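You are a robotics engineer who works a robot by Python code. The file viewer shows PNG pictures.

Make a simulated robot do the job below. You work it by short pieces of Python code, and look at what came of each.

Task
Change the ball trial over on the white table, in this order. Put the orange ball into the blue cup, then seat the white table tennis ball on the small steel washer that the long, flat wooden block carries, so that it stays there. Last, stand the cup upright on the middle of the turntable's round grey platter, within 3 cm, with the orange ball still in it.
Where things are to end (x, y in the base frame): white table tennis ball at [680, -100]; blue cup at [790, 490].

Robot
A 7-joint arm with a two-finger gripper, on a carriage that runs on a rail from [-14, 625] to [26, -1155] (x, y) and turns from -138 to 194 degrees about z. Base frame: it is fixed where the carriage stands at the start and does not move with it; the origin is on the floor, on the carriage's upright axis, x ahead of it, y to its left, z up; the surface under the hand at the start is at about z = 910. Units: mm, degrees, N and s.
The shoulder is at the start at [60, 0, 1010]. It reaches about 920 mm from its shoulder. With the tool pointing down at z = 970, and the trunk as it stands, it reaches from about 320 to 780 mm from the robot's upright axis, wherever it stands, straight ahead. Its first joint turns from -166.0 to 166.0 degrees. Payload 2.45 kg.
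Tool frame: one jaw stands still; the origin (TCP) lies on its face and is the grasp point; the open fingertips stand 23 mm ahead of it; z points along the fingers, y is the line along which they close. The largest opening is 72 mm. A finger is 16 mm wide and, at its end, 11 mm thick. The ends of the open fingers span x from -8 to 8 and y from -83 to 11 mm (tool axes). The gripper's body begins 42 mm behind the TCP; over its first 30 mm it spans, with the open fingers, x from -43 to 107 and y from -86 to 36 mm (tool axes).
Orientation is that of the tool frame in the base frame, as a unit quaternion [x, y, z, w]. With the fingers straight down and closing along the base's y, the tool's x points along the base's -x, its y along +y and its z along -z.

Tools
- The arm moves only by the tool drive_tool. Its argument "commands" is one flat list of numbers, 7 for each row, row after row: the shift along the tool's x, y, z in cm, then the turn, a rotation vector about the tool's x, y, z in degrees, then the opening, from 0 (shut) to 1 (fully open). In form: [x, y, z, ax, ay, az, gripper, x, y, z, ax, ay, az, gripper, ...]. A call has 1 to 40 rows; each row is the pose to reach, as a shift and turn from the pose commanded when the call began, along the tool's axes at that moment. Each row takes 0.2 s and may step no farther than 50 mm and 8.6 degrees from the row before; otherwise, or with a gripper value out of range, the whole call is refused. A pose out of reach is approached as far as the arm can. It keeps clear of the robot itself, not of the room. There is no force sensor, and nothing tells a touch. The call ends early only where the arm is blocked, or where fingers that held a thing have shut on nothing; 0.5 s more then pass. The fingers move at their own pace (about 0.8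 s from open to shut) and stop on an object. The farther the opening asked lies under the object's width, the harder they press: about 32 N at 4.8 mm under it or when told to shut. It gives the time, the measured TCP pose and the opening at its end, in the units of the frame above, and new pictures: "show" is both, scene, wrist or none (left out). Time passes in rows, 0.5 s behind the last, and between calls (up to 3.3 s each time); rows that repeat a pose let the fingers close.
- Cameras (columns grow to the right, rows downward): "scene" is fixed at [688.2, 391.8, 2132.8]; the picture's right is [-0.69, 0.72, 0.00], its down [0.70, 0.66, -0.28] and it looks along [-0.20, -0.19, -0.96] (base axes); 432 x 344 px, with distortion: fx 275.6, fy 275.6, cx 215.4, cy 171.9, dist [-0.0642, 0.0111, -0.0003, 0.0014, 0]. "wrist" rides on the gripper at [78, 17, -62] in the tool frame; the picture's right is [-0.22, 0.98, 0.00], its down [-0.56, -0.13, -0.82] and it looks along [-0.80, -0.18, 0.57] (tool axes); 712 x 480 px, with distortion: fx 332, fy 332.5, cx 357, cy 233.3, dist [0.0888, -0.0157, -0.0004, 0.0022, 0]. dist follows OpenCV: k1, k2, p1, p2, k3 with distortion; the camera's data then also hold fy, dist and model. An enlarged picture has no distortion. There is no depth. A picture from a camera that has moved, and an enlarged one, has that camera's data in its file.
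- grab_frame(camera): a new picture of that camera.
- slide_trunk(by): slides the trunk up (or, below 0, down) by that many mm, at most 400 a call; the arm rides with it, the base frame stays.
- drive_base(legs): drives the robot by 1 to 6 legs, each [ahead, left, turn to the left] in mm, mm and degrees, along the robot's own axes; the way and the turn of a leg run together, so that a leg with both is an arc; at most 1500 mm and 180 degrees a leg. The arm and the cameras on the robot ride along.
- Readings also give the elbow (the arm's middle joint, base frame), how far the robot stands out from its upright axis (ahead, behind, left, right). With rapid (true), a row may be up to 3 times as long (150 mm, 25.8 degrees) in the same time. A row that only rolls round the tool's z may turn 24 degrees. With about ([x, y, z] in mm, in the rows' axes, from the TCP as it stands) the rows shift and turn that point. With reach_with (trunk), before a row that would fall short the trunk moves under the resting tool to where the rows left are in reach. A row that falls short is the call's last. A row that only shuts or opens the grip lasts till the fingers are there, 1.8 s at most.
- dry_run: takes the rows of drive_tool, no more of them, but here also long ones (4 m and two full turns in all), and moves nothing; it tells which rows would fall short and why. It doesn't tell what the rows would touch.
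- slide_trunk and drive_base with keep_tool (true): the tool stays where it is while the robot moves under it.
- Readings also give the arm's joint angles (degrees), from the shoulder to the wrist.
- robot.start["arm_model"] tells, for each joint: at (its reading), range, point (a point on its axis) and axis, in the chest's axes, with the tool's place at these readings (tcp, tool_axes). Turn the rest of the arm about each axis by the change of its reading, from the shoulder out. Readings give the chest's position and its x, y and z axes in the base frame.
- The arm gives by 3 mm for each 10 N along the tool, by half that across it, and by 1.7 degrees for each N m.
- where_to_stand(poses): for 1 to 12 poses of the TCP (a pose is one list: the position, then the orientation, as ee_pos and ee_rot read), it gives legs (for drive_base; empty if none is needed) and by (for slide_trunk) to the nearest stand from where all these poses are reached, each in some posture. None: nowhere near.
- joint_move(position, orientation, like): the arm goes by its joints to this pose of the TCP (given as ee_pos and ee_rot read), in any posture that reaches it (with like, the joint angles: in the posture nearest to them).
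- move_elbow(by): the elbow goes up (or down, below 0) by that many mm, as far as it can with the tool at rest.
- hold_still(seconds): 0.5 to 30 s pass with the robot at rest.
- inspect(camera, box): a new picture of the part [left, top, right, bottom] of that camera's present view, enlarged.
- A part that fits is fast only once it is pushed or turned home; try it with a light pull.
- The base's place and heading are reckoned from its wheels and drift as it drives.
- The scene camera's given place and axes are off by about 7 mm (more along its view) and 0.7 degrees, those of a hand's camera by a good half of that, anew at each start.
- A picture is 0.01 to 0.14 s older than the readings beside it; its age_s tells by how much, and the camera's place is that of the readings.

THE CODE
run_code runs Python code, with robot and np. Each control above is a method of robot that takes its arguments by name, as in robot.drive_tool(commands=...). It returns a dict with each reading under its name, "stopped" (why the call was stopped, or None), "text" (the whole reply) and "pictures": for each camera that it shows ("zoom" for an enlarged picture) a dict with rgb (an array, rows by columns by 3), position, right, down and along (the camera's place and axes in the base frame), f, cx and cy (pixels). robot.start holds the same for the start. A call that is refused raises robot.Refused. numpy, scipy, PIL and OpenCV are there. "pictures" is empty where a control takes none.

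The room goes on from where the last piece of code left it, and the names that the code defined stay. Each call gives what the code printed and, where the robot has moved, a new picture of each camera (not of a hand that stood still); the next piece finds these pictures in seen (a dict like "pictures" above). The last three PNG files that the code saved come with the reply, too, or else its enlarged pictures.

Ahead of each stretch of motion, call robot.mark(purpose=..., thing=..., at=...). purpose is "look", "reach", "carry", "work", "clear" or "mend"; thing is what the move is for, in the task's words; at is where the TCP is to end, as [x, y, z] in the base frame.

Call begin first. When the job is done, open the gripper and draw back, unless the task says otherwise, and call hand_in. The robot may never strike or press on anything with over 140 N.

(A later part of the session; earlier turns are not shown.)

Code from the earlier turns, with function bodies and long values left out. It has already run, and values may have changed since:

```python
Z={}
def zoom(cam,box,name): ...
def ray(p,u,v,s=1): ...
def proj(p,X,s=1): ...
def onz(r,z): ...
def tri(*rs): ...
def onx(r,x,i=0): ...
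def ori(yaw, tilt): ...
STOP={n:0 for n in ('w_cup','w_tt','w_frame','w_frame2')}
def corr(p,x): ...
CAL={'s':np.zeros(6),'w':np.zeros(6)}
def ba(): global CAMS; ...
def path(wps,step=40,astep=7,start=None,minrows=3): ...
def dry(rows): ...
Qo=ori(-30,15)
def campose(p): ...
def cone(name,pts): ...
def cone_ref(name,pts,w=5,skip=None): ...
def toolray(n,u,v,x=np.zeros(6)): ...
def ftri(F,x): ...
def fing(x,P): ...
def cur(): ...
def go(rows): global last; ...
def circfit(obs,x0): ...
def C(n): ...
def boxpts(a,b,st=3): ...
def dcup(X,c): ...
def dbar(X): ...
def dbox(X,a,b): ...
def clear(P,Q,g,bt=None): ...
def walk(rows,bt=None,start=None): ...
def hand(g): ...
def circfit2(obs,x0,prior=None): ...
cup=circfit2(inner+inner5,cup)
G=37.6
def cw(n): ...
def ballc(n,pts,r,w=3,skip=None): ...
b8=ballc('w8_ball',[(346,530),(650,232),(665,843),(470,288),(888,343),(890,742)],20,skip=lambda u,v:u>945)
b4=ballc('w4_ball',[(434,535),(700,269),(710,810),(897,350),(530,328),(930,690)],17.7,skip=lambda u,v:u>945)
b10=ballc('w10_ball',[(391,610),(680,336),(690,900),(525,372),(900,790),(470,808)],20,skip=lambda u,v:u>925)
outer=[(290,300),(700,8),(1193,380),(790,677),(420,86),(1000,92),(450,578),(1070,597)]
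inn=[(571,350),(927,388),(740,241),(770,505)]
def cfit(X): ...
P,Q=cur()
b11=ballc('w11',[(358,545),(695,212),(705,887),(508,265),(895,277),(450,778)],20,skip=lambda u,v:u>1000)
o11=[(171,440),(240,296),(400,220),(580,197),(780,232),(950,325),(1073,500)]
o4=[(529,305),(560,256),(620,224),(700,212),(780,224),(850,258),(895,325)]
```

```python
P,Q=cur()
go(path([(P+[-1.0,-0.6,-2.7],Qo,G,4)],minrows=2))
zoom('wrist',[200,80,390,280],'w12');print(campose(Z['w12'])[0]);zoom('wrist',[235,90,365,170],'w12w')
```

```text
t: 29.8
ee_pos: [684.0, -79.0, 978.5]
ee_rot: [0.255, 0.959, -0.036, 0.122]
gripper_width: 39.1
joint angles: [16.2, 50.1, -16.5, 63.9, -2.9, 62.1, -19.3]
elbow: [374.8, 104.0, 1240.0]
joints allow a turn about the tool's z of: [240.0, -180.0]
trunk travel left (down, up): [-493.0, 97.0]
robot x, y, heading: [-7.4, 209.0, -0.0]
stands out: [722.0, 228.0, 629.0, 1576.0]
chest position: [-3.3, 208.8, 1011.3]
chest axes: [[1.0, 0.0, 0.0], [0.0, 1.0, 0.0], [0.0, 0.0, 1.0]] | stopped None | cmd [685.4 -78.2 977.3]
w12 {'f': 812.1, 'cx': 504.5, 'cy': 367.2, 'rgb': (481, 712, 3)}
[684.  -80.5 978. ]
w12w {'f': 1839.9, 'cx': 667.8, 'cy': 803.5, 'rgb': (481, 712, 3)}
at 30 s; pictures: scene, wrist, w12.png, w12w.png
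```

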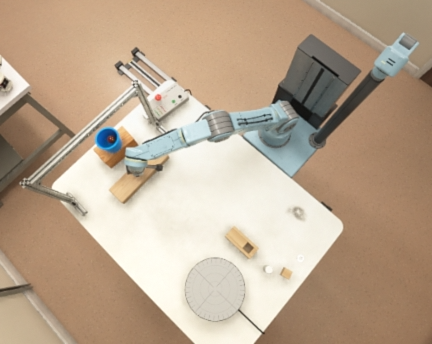

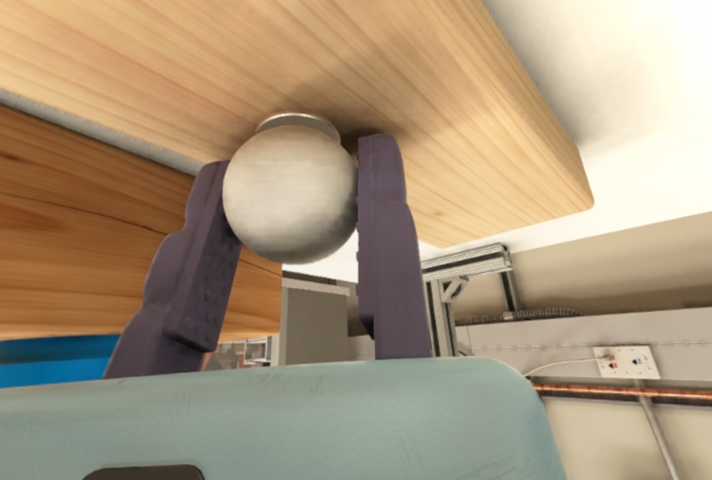

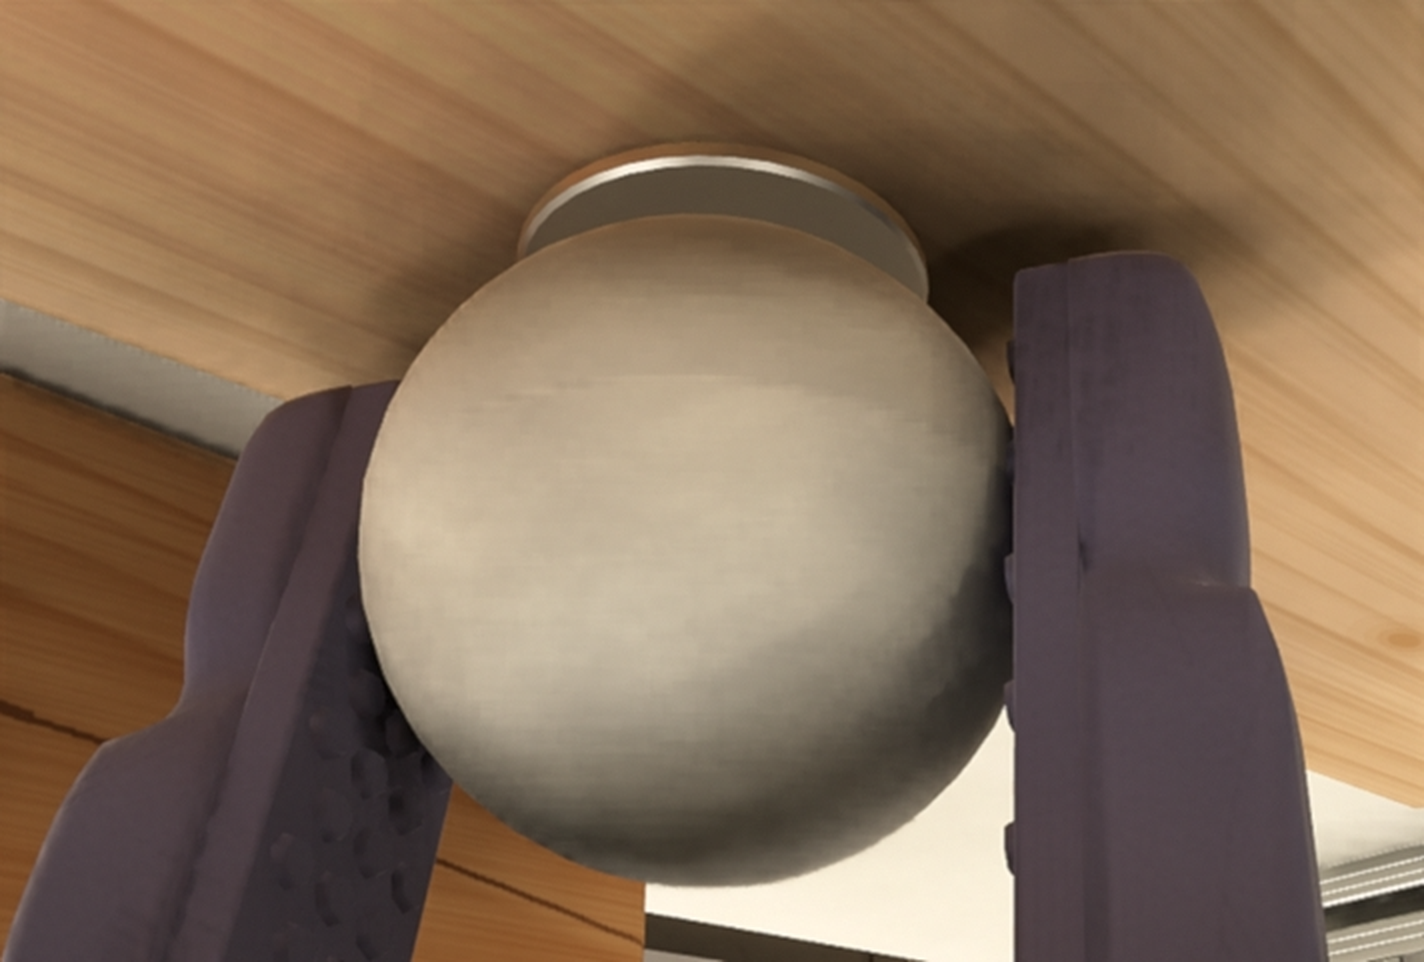

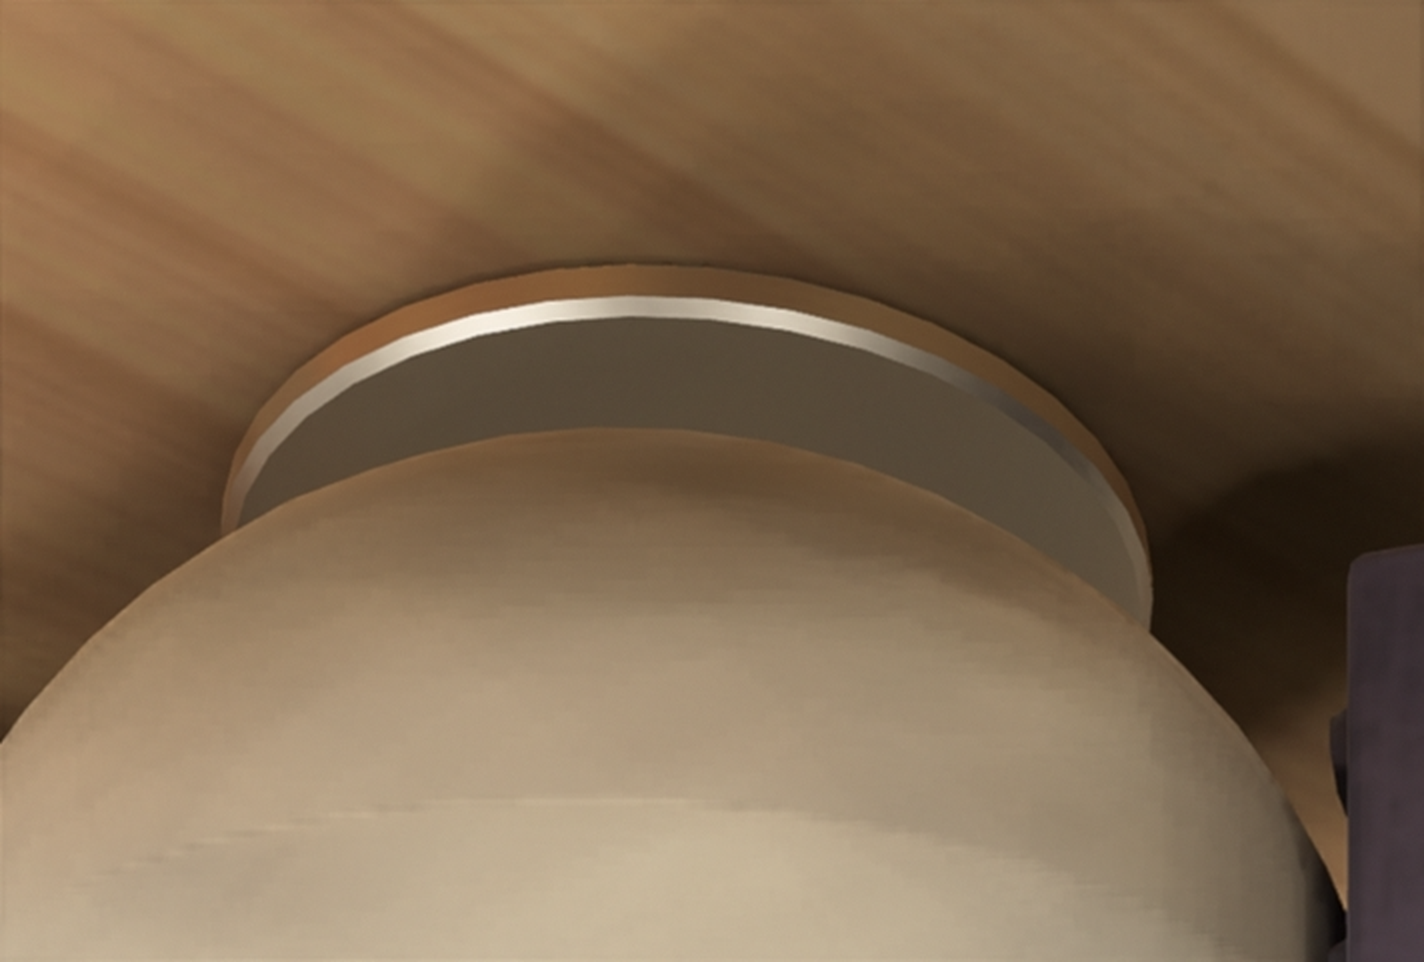

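```python
b12=ballc('w12',[(358,545),(695,212),(705,887),(508,265),(895,277),(450,778)],20,skip=lambda u,v:u>1000)
o12=[(239,520),(305,418),(460,343),(640,317),(840,349),(1010,425),(1139,610)]
for z in (948,949,950,951):
    c1,r1=cfit(np.array([onz(ray(cw('w12w'),*uv,2),z) for uv in o12])); print(z,c1,r1.round(2),'delta',np.r_[c1,z+19.35]-b12)
```

```text
w12 [711.6 558.1 198.9] inl 0.98 101
948 [ 678.1 -101. ] 13.29 delta [ 3.  -2.9 -2.3]
949 [677.2 -99.9] 13.09 delta [ 2.1 -1.8 -1.3]
950 [676.3 -98.8] 12.89 delta [ 1.3 -0.7 -0.3]
951 [675.5 -97.7] 12.69 delta [0.4 0.5 0.7]
at 30 s; pictures: none, as the robot has not moved
```

```python
P,Q=cur()
robot.mark(purpose='clear',thing='white table tennis ball',at=list(map(float,P+Q.apply([0,6,0]))))
go([[0,0,0,0,0,0,42/72],[0,0.15,0,0,0,0,47/72],[0,0.4,0,0,0,0,52/72],[0,0.6,-0.1,0,0,0,52/72]])
zoom('wrist',[200,80,390,280],'w13')
```

```text
t: 30.9
ee_pos: [687.5, -73.5, 978.8]
ee_rot: [0.255, 0.959, -0.036, 0.122]
gripper_width: 52.4
joint angles: [15.5, 50.1, -16.6, 63.7, -3.0, 62.3, -18.7]
elbow: [371.4, 107.7, 1242.5]
joints allow a turn about the tool's z of: [240.0, -180.0]
trunk travel left (down, up): [-493.0, 97.0]
robot x, y, heading: [-7.4, 209.0, -0.0]
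stands out: [725.0, 228.0, 629.0, 1576.0]
chest position: [-3.3, 208.8, 1011.3]
chest axes: [[1.0, 0.0, 0.0], [0.0, 1.0, 0.0], [0.0, 0.0, 1.0]] | stopped None | cmd [688.2 -72.8 978.3]
w13 {'f': 812.1, 'cx': 504.5, 'cy': 367.2, 'rgb': (481, 712, 3)}
at 31 s; pictures: scene, wrist, w13.png
```

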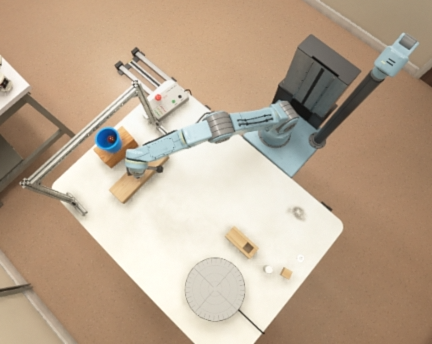

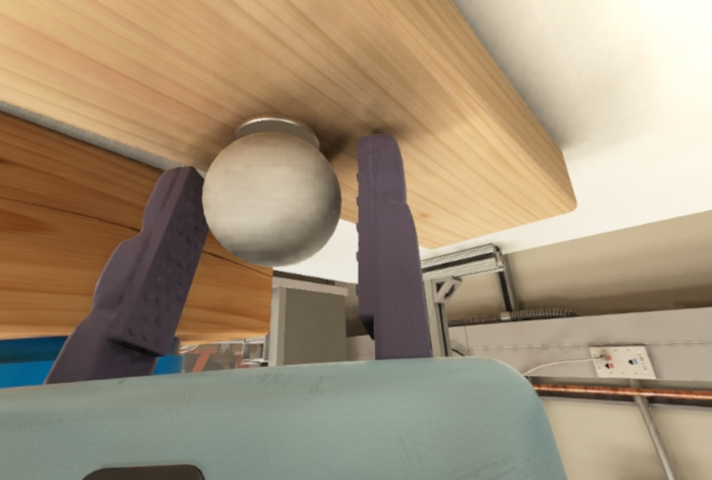

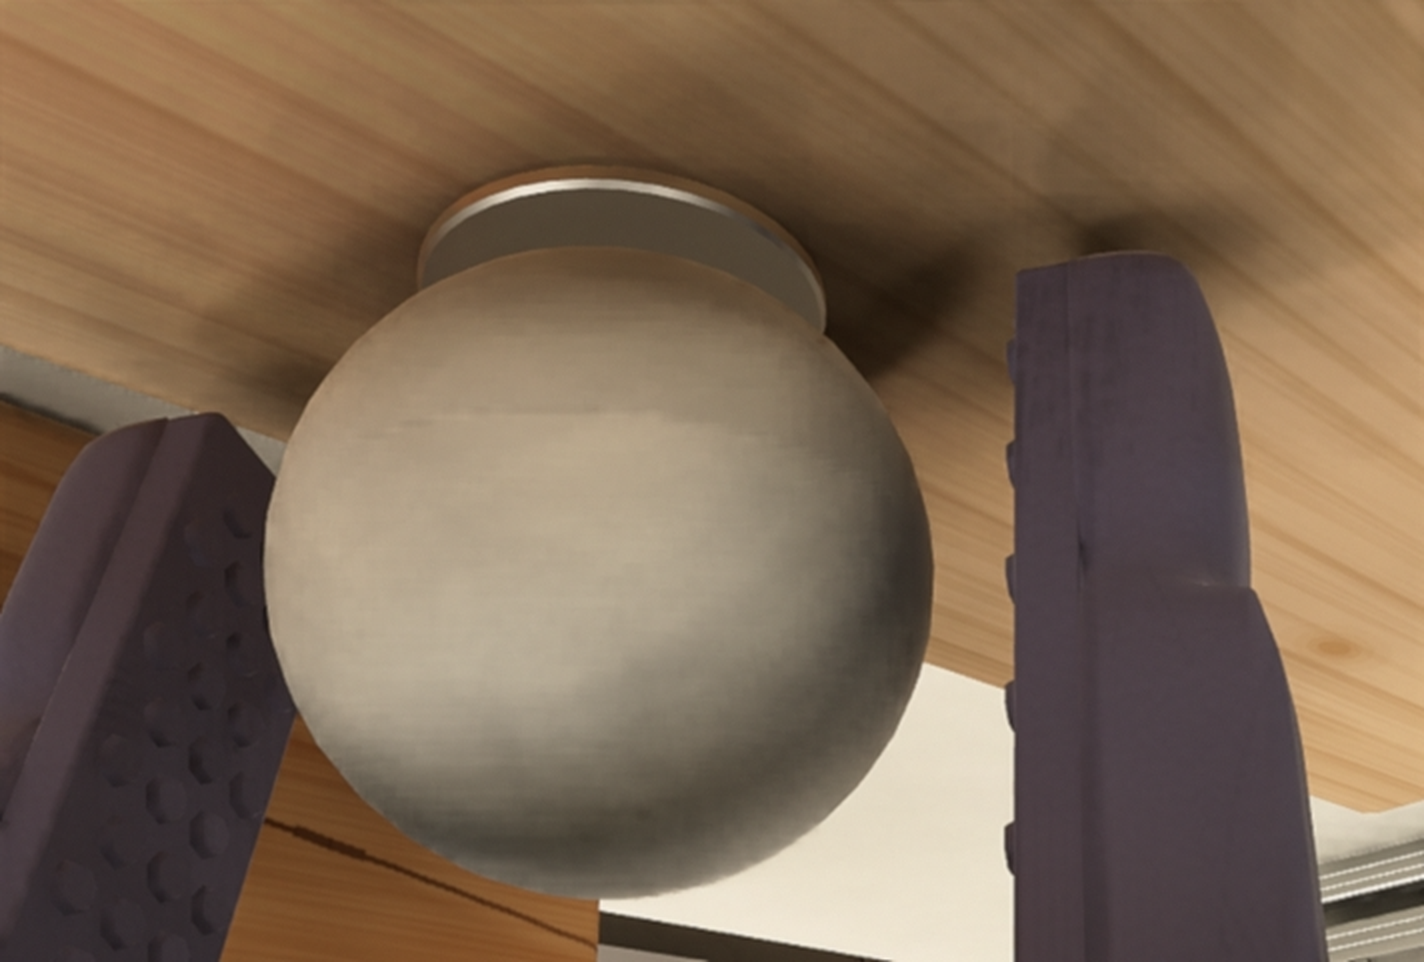

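```python
def rimgrasp(c,yaw,tilt,z0=5,gap=0.5,s0=3.5):
    Q=ori(yaw,tilt); fw=np.array([np.cos(np.radians(yaw)),np.sin(np.radians(yaw)),0])
    return np.array(c[:3])+Q.apply([0,51.4+gap,-z0])-fw*s0,Q
for yaw in (-35,-42,-50):
    for tilt in (30,34,38):
        P,Q=rimgrasp(cup,yaw,tilt); print(yaw,tilt,P,clear(P,Q,26),clear(P+[0,0,25],Q,26)['bar_hand'])
ttc=np.array([791,492.5,965.5+75])
for yaw in (25,35,45):
    for tilt in (30,34,38):
        P,Q=rimgrasp(ttc,yaw,tilt); print(yaw,tilt,P,clear(P,Q,26)['reach'],clear(P+[0,0,30],Q,26)['reach'])
```

```text
-35 30 [ 696.8 -200.  1078. ] {'fix': 0, 'mov': 13, 'body': 32, 'cam': 45, 'bar_hand': 16, 'bar_wrist': 5, 'tall': 55, 'reach': 706} 2
-35 34 [ 696.5 -199.8 1077.8] {'fix': 0, 'mov': 13, 'body': 29, 'cam': 44, 'bar_hand': 21, 'bar_wrist': 12, 'tall': 55, 'reach': 694} 7
-35 38 [ 696.3 -199.7 1077.6] {'fix': 0, 'mov': 12, 'body': 26, 'cam': 44, 'bar_hand': 27, 'bar_wrist': 18, 'tall': 56, 'reach': 681} 13
-42 30 [ 702.2 -203.4 1078. ] {'fix': 0, 'mov': 13, 'body': 32, 'cam': 45, 'bar_hand': 17, 'bar_wrist': 10, 'tall': 55, 'reach': 714} 3
-42 34 [ 702.  -203.2 1077.8] {'fix': 0, 'mov': 13, 'body': 29, 'cam': 44, 'bar_hand': 23, 'bar_wrist': 18, 'tall': 55, 'reach': 701} 9
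-42 38 [ 701.8 -203.  1077.6] {'fix': 0, 'mov': 12, 'body': 26, 'cam': 44, 'bar_hand': 30, 'bar_wrist': 25, 'tall': 56, 'reach': 689} 16
-50 30 [ 707.8 -208.  1078. ] {'fix': 0, 'mov': 13, 'body': 32, 'cam': 45, 'bar_hand': 18, 'bar_wrist': 14, 'tall': 55, 'reach': 724} 4
-50 34 [ 707.6 -207.8 1077.8] {'fix': 0, 'mov': 13, 'body': 29, 'cam': 44, 'bar_hand': 25, 'bar_wrist': 23, 'tall': 55, 'reach': 712} 11
-50 38 [ 707.4 -207.5 1077.6] {'fix': 0, 'mov': 12, 'body': 26, 'cam': 44, 'bar_hand': 32, 'bar_wrist': 31, 'tall': 56, 'reach': 700} 19
25 30 [ 763.6  537.  1044.8] 715 724
25 34 [ 763.4  536.9 1044.6] 703 711
25 38 [ 763.1  536.8 1044.4] 691 699
35 30 [ 756.3  531.6 1044.8] 708 717
35 34 [ 756.1  531.4 1044.6] 696 705
35 38 [ 755.8  531.2 1044.4] 684 692
45 30 [ 750.1  525.  1044.8] 705 714
45 34 [ 749.8  524.7 1044.6] 693 702
45 38 [ 749.6  524.5 1044.4] 682 690
at 31 s; pictures: none, as the robot has not moved
```

```python
Pg,Qg=rimgrasp(cup,-46,40,z0=5,gap=1.5)
P,Q=cur()
pre=Pg+Qg.apply([0,5,-30])+[0,0,6]
rows=path([(P+Q.apply([0,0,-42]),Qo,52,22),([694,-112,1085],ori(-38,29),34,36),(pre,Qg,28,30),(Pg+Qg.apply([0,4,-12]),Qg,28,14),(Pg,Qg,28,10)])
walk(rows);dry(rows)
```

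```text
[685.4 -70.7 983.7] {'fix': 121, 'mov': 64, 'body': 47, 'cam': 143, 'bar_hand': 153, 'bar_wrist': 117, 'tall': 58, 'reach': 659}
[681.4 -68.3 995.5] {'fix': 122, 'mov': 66, 'body': 50, 'cam': 146, 'bar_hand': 147, 'bar_wrist': 116, 'tall': 67, 'reach': 657}
[ 678.8  -67.4 1015.4] {'fix': 121, 'mov': 66, 'body': 52, 'cam': 147, 'bar_hand': 136, 'bar_wrist': 112, 'tall': 71, 'reach': 660}
[ 682.3  -74.6 1041.2] {'fix': 113, 'mov': 62, 'body': 49, 'cam': 145, 'bar_hand': 119, 'bar_wrist': 107, 'tall': 71, 'reach': 665}
[ 690.4  -94.9 1070.2] {'fix': 93, 'mov': 49, 'body': 55, 'cam': 139, 'bar_hand': 90, 'bar_wrist': 101, 'tall': 77, 'reach': 669}
[ 694.2 -117.2 1087.6] {'fix': 71, 'mov': 31, 'body': 62, 'cam': 128, 'bar_hand': 70, 'bar_wrist': 93, 'tall': 79, 'reach': 670}
[ 694.7 -146.6 1097.9] {'fix': 43, 'mov': 10, 'body': 61, 'cam': 104, 'bar_hand': 53, 'bar_wrist': 77, 'tall': 78, 'reach': 673}
[ 695.  -175.5 1104.8] {'fix': 21, 'mov': 8, 'body': 57, 'cam': 80, 'bar_hand': 41, 'bar_wrist': 59, 'tall': 83, 'reach': 678}
[ 696.1 -189.  1105.5] {'fix': 11, 'mov': 14, 'body': 54, 'cam': 68, 'bar_hand': 31, 'bar_wrist': 48, 'tall': 84, 'reach': 683}
[ 700.7 -193.5 1093.3] {'fix': 5, 'mov': 11, 'body': 41, 'cam': 58, 'bar_hand': 35, 'bar_wrist': 44, 'tall': 72, 'reach': 684}
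[ 703.8 -198.4 1083.4] {'fix': 4, 'mov': 11, 'body': 30, 'cam': 51, 'bar_hand': 36, 'bar_wrist': 39, 'tall': 62, 'reach': 686}
[ 705.  -202.3 1079.2] {'fix': 2, 'mov': 11, 'body': 26, 'cam': 47, 'bar_hand': 36, 'bar_wrist': 35, 'tall': 57, 'reach': 688}
[ 705.3 -204.4 1077.5] {'fix': 1, 'mov': 12, 'body': 24, 'cam': 45, 'bar_hand': 35, 'bar_wrist': 33, 'tall': 56, 'reach': 688}
13 rows; every row is in reach
at 31 s; pictures: scene, wrist
```

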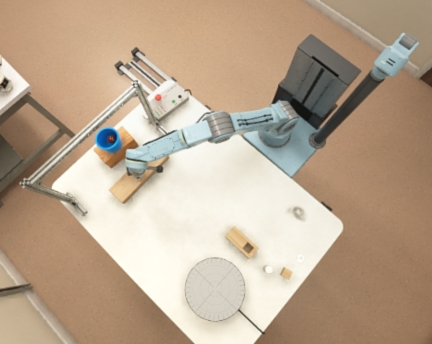

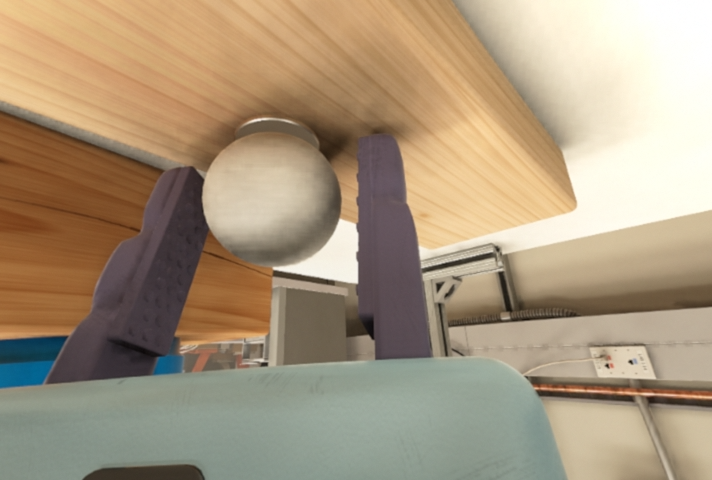

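```python
Pg,Qg=rimgrasp(cup,-46,40,z0=5,gap=2)
pre=Pg+Qg.apply([0,5,-30])+[0,0,7]
rows=path([(P+Q.apply([0,0,-36]),Qo,52,22),([681,-72,1045],ori(-32,19),52,34),([692,-118,1101],ori(-39,31),32,36),(pre,Qg,28,30),(Pg+Qg.apply([0,4,-12]),Qg,28,14),(Pg,Qg,28,10)])
walk(rows)
robot.mark(purpose='reach',thing='blue cup',at=list(map(float,Pg)))
go(rows)
zoom('wrist',[0,0,460,330],'w14');zoom('wrist',[230,110,430,270],'w14b');zoom('scene',[80,115,165,190],'s14');print(campose(Z['w14'])[0])
```

```text
[685.5 -70.8 983.3] {'fix': 121, 'mov': 64, 'body': 47, 'cam': 143, 'bar_hand': 153, 'bar_wrist': 117, 'tall': 58, 'reach': 659}
[681.5 -68.7 996.8] {'fix': 122, 'mov': 66, 'body': 50, 'cam': 146, 'bar_hand': 146, 'bar_wrist': 115, 'tall': 67, 'reach': 658}
[ 680.2  -68.8 1023.8] {'fix': 119, 'mov': 64, 'body': 51, 'cam': 147, 'bar_hand': 132, 'bar_wrist': 110, 'tall': 70, 'reach': 662}
[ 682.3  -76.4 1057.7] {'fix': 111, 'mov': 58, 'body': 58, 'cam': 150, 'bar_hand': 108, 'bar_wrist': 112, 'tall': 75, 'reach': 660}
[ 688.7  -99.7 1089.9] {'fix': 87, 'mov': 44, 'body': 71, 'cam': 144, 'bar_hand': 75, 'bar_wrist': 103, 'tall': 89, 'reach': 667}
[ 692.7 -127.5 1102.6] {'fix': 61, 'mov': 26, 'body': 72, 'cam': 122, 'bar_hand': 55, 'bar_wrist': 89, 'tall': 88, 'reach': 671}
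[ 694.2 -163.  1106.2] {'fix': 31, 'mov': 9, 'body': 62, 'cam': 91, 'bar_hand': 43, 'bar_wrist': 67, 'tall': 84, 'reach': 676}
[ 695.9 -186.7 1107.5] {'fix': 14, 'mov': 14, 'body': 56, 'cam': 70, 'bar_hand': 32, 'bar_wrist': 50, 'tall': 86, 'reach': 682}
[ 700.2 -192.4 1096.7] {'fix': 6, 'mov': 11, 'body': 44, 'cam': 60, 'bar_hand': 34, 'bar_wrist': 45, 'tall': 75, 'reach': 685}
[ 703.9 -197.4 1084.3] {'fix': 5, 'mov': 10, 'body': 31, 'cam': 52, 'bar_hand': 37, 'bar_wrist': 40, 'tall': 63, 'reach': 686}
[ 705.2 -201.7 1079.4] {'fix': 3, 'mov': 11, 'body': 26, 'cam': 47, 'bar_hand': 36, 'bar_wrist': 35, 'tall': 58, 'reach': 688}
[ 705.7 -204.  1077.5] {'fix': 1, 'mov': 12, 'body': 24, 'cam': 45, 'bar_hand': 35, 'bar_wrist': 33, 'tall': 56, 'reach': 688}
t: 33.8
ee_pos: [705.7, -204.2, 1079.4]
ee_rot: [0.366, 0.865, -0.135, 0.315]
gripper_width: 28.5
joint angles: [20.1, 50.8, -24.4, 52.6, 0.1, 46.7, -2.3]
elbow: [363.9, 79.9, 1238.4]
joints allow a turn about the tool's z of: [200.0, -190.0]
trunk travel left (down, up): [-493.0, 97.0]
robot x, y, heading: [-7.4, 209.0, -0.0]
stands out: [732.0, 228.0, 629.0, 1576.0]
chest position: [-3.3, 208.8, 1011.3]
chest axes: [[1.0, 0.0, 0.0], [0.0, 1.0, 0.0], [0.0, 0.0, 1.0]] | stopped None | cmd [ 705.7 -204.  1077.5]
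w14 {'f': 502.5, 'cx': 531.7, 'cy': 337.2, 'rgb': (481, 712, 3)}
w14b {'f': 1009.5, 'cx': 436.6, 'cy': 369.8, 'rgb': (481, 712, 3)}
s14 {'f': 1237.3, 'cx': 639.6, 'cy': 260.3, 'rgb': (343, 432, 3)}
[ 705.8 -203.4 1078.3]
at 34 s; pictures: scene, wrist, w14.png, w14b.png, s14.png
```

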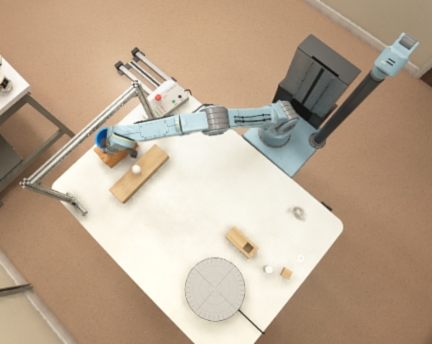

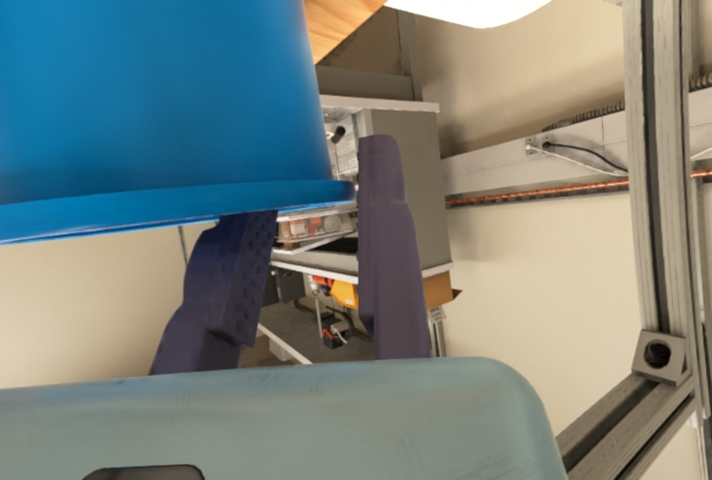

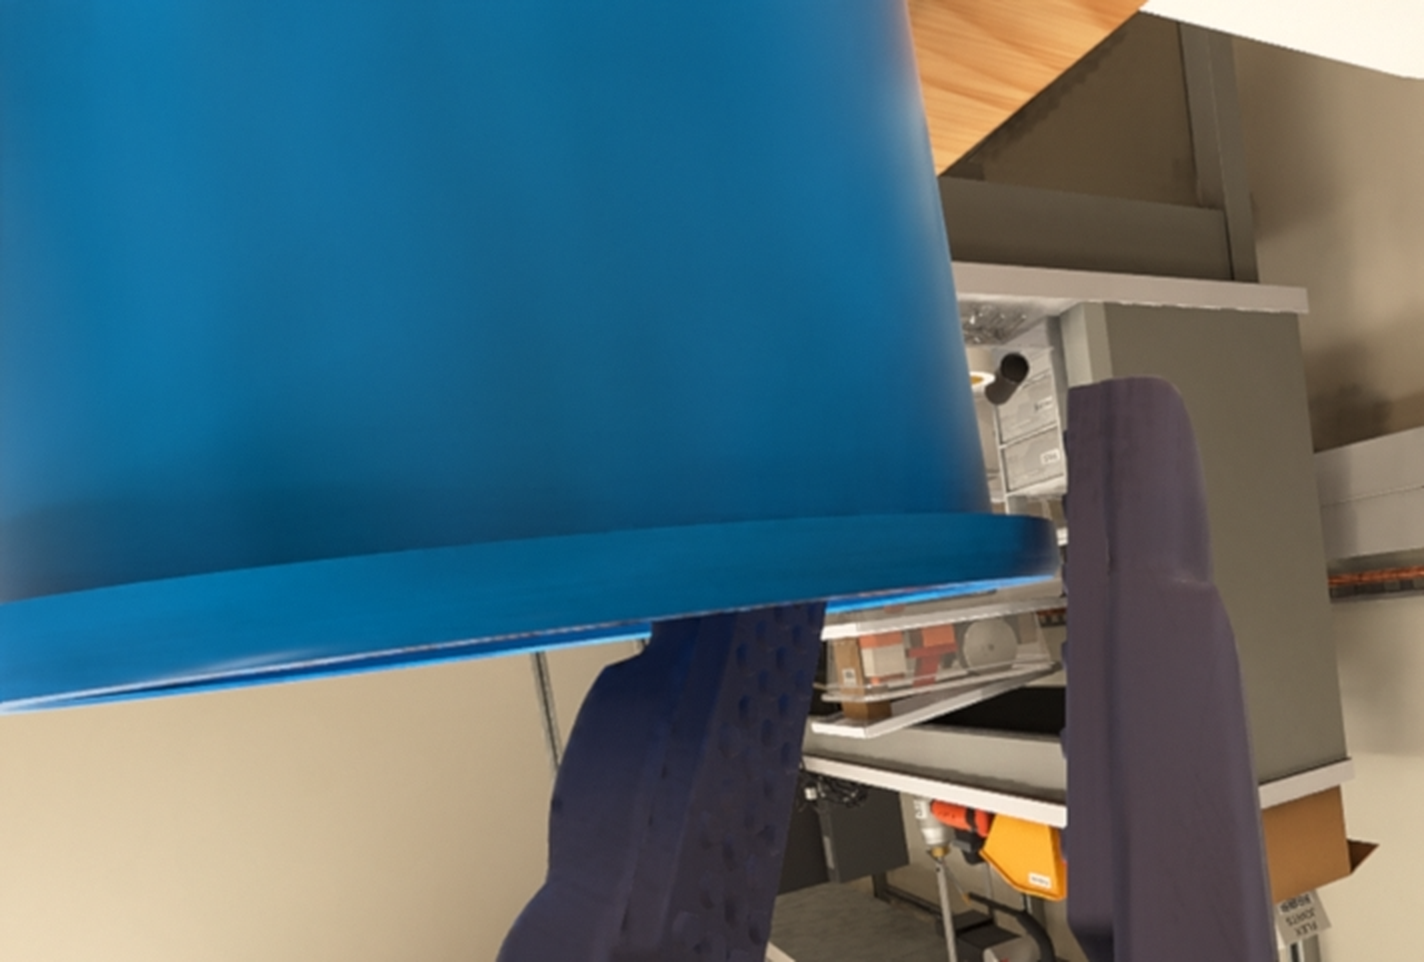

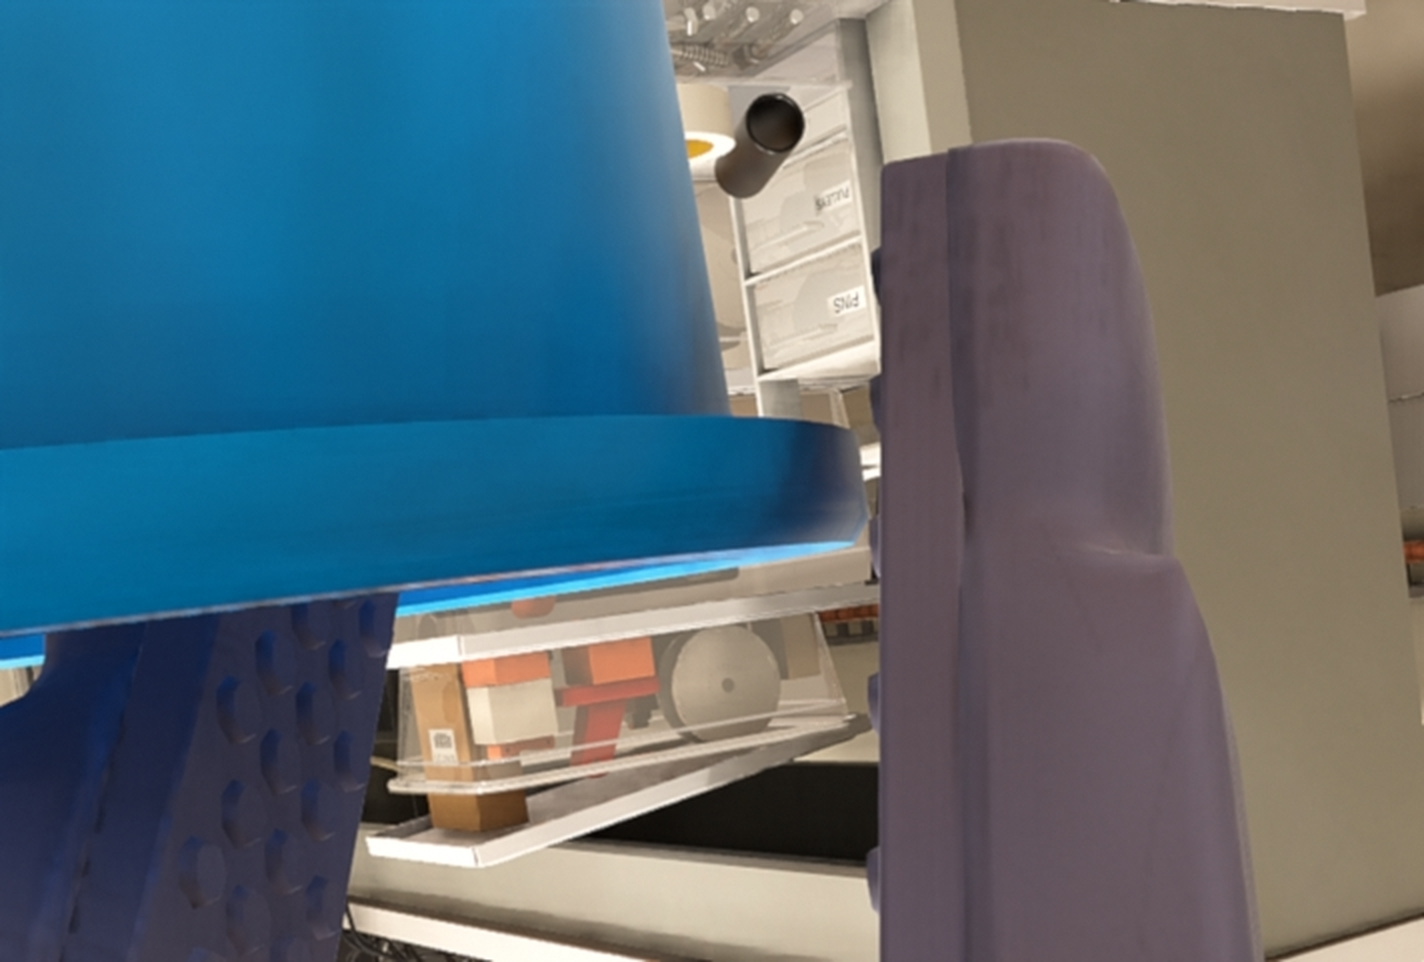

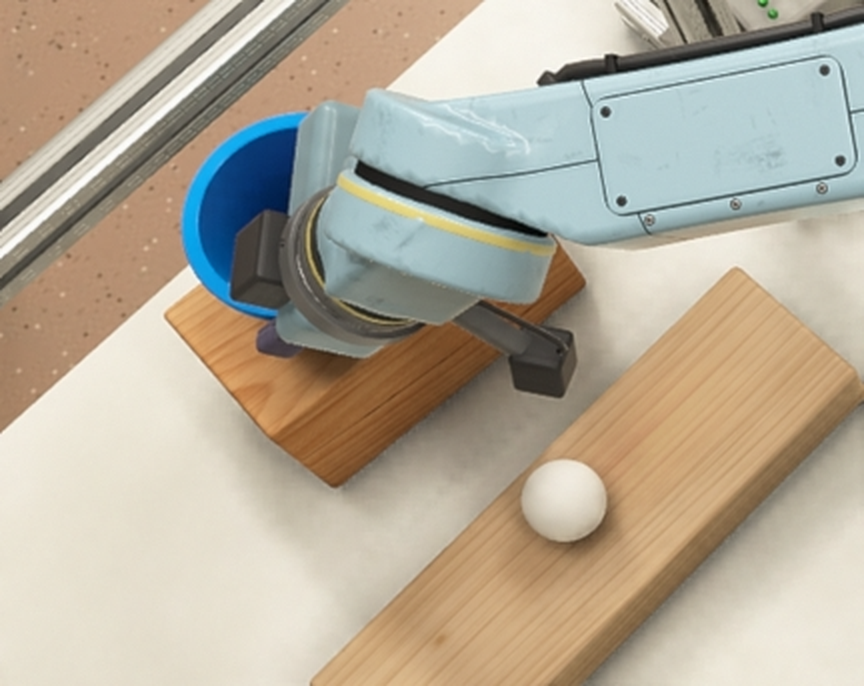

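```python
go([[0,-0.05,0.1,0,0,0,16/72],[0,-0.05,0.1,0,0,0,0]])
zoom('wrist',[0,0,460,330],'w15');zoom('scene',[80,115,165,190],'s15')
```

```text
t: 34.6
ee_pos: [705.5, -204.7, 1076.6]
ee_rot: [0.366, 0.865, -0.136, 0.315]
gripper_width: 10.8
joint angles: [20.2, 50.8, -24.3, 52.8, 0.2, 46.5, -2.4]
elbow: [366.2, 76.3, 1238.5]
joints allow a turn about the tool's z of: [200.0, -190.0]
trunk travel left (down, up): [-493.0, 97.0]
robot x, y, heading: [-7.4, 209.0, -0.0]
stands out: [731.0, 228.0, 629.0, 1576.0]
chest position: [-3.2, 208.8, 1011.3]
chest axes: [[1.0, 0.0, 0.0], [0.0, 1.0, 0.0], [0.0, 0.0, 1.0]] | stopped None | cmd [ 705.7 -204.8 1076.7]
w15 {'f': 502.5, 'cx': 531.7, 'cy': 337.2, 'rgb': (481, 712, 3)}
s15 {'f': 1237.3, 'cx': 639.6, 'cy': 260.3, 'rgb': (343, 432, 3)}
at 35 s; pictures: scene, wrist, w15.png, s15.png
```

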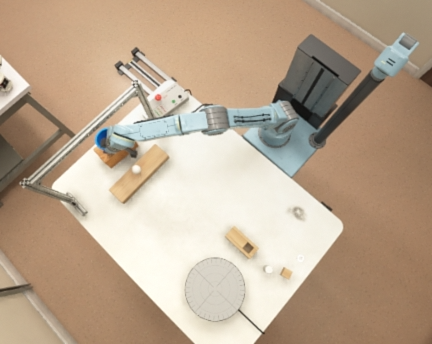

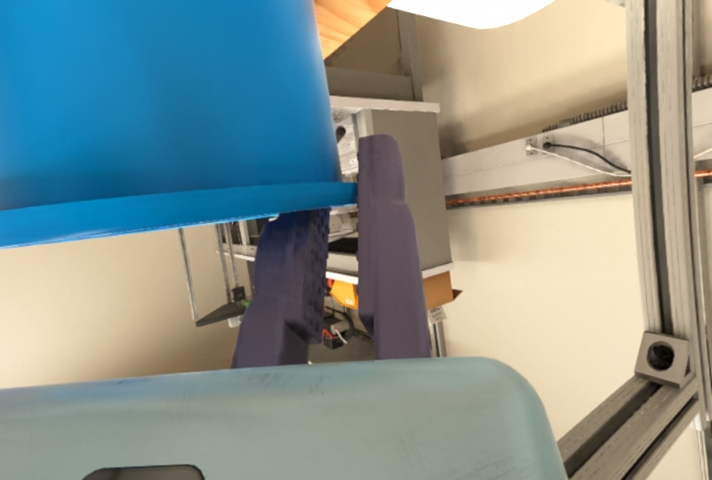

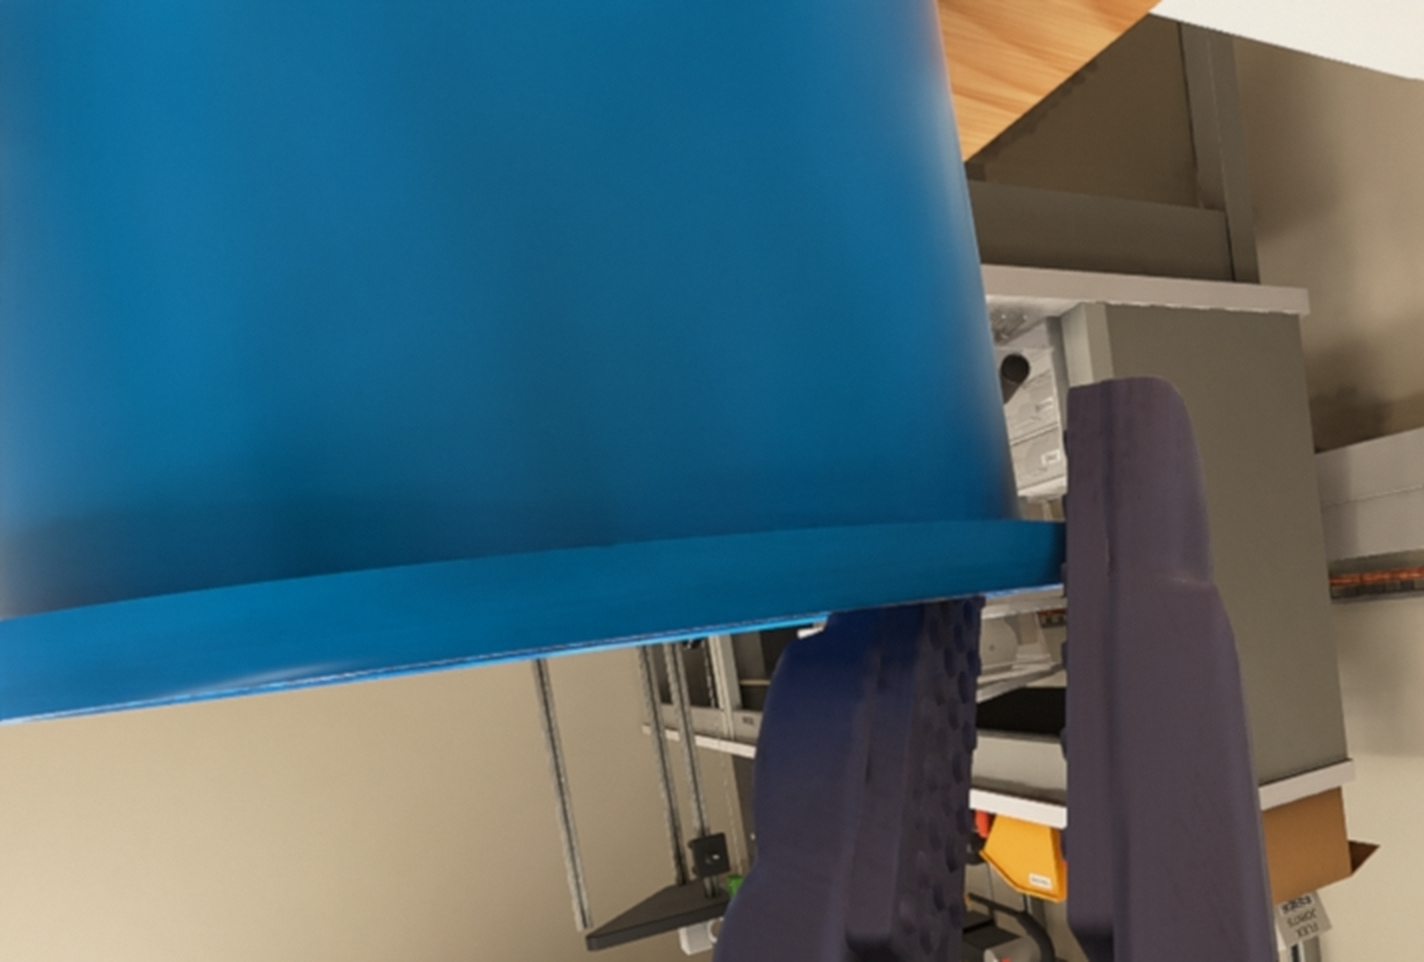

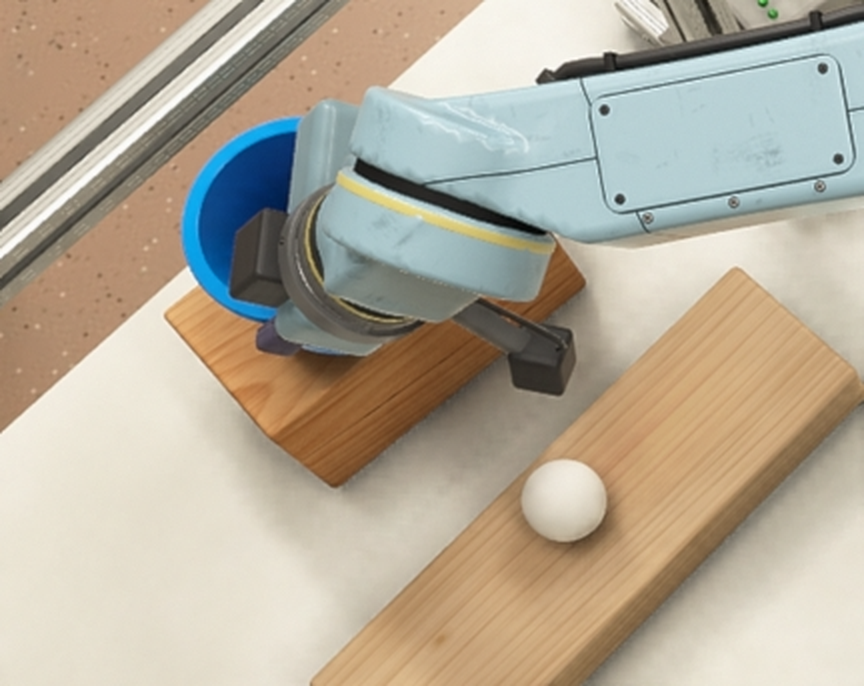

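```python
P0g,Q0g=cur(); cupg=np.array([cup[0],cup[1],1073.8])+Q0g.apply([0,1.8,0]); ct=Q0g.inv().apply(cupg-P0g)
Qt=ori(28,40); Pt=np.array([790.7,492.5,1073.8-999+965.3])-Qt.apply(ct); print(ct,Pt)
robot.mark(purpose='carry',thing='blue cup',at=list(map(float,Pt)))
go(path([(P0g+[0,1,8],Qg,0,8),(P0g+[0,12,19],Qg,0,12)]))
zoom('wrist',[0,0,460,330],'w16');zoom('scene',[80,115,165,190],'s16')
```

```text
[ -2.8 -51.1   6.1] [ 761.3  534.8 1043. ]
t: 35.9
ee_pos: [706.9, -190.7, 1096.6]
ee_rot: [0.367, 0.865, -0.134, 0.315]
gripper_width: 10.4
joint angles: [18.8, 49.4, -25.1, 52.4, -0.9, 48.9, -1.9]
elbow: [362.8, 88.1, 1247.1]
joints allow a turn about the tool's z of: [200.0, -190.0]
trunk travel left (down, up): [-493.0, 97.0]
robot x, y, heading: [-7.4, 209.0, -0.0]
stands out: [733.0, 228.0, 629.0, 1576.0]
chest position: [-3.2, 208.9, 1011.3]
chest axes: [[1.0, 0.0, 0.0], [0.0, 1.0, -0.0001], [0.0, 0.0001, 1.0]] | stopped None | cmd [ 705.7 -192.8 1095.7]
w16 {'f': 502.5, 'cx': 531.7, 'cy': 337.2, 'rgb': (481, 712, 3)}
s16 {'f': 1237.3, 'cx': 639.6, 'cy': 260.3, 'rgb': (343, 432, 3)}
at 36 s; pictures: scene, wrist, w16.png, s16.png
```

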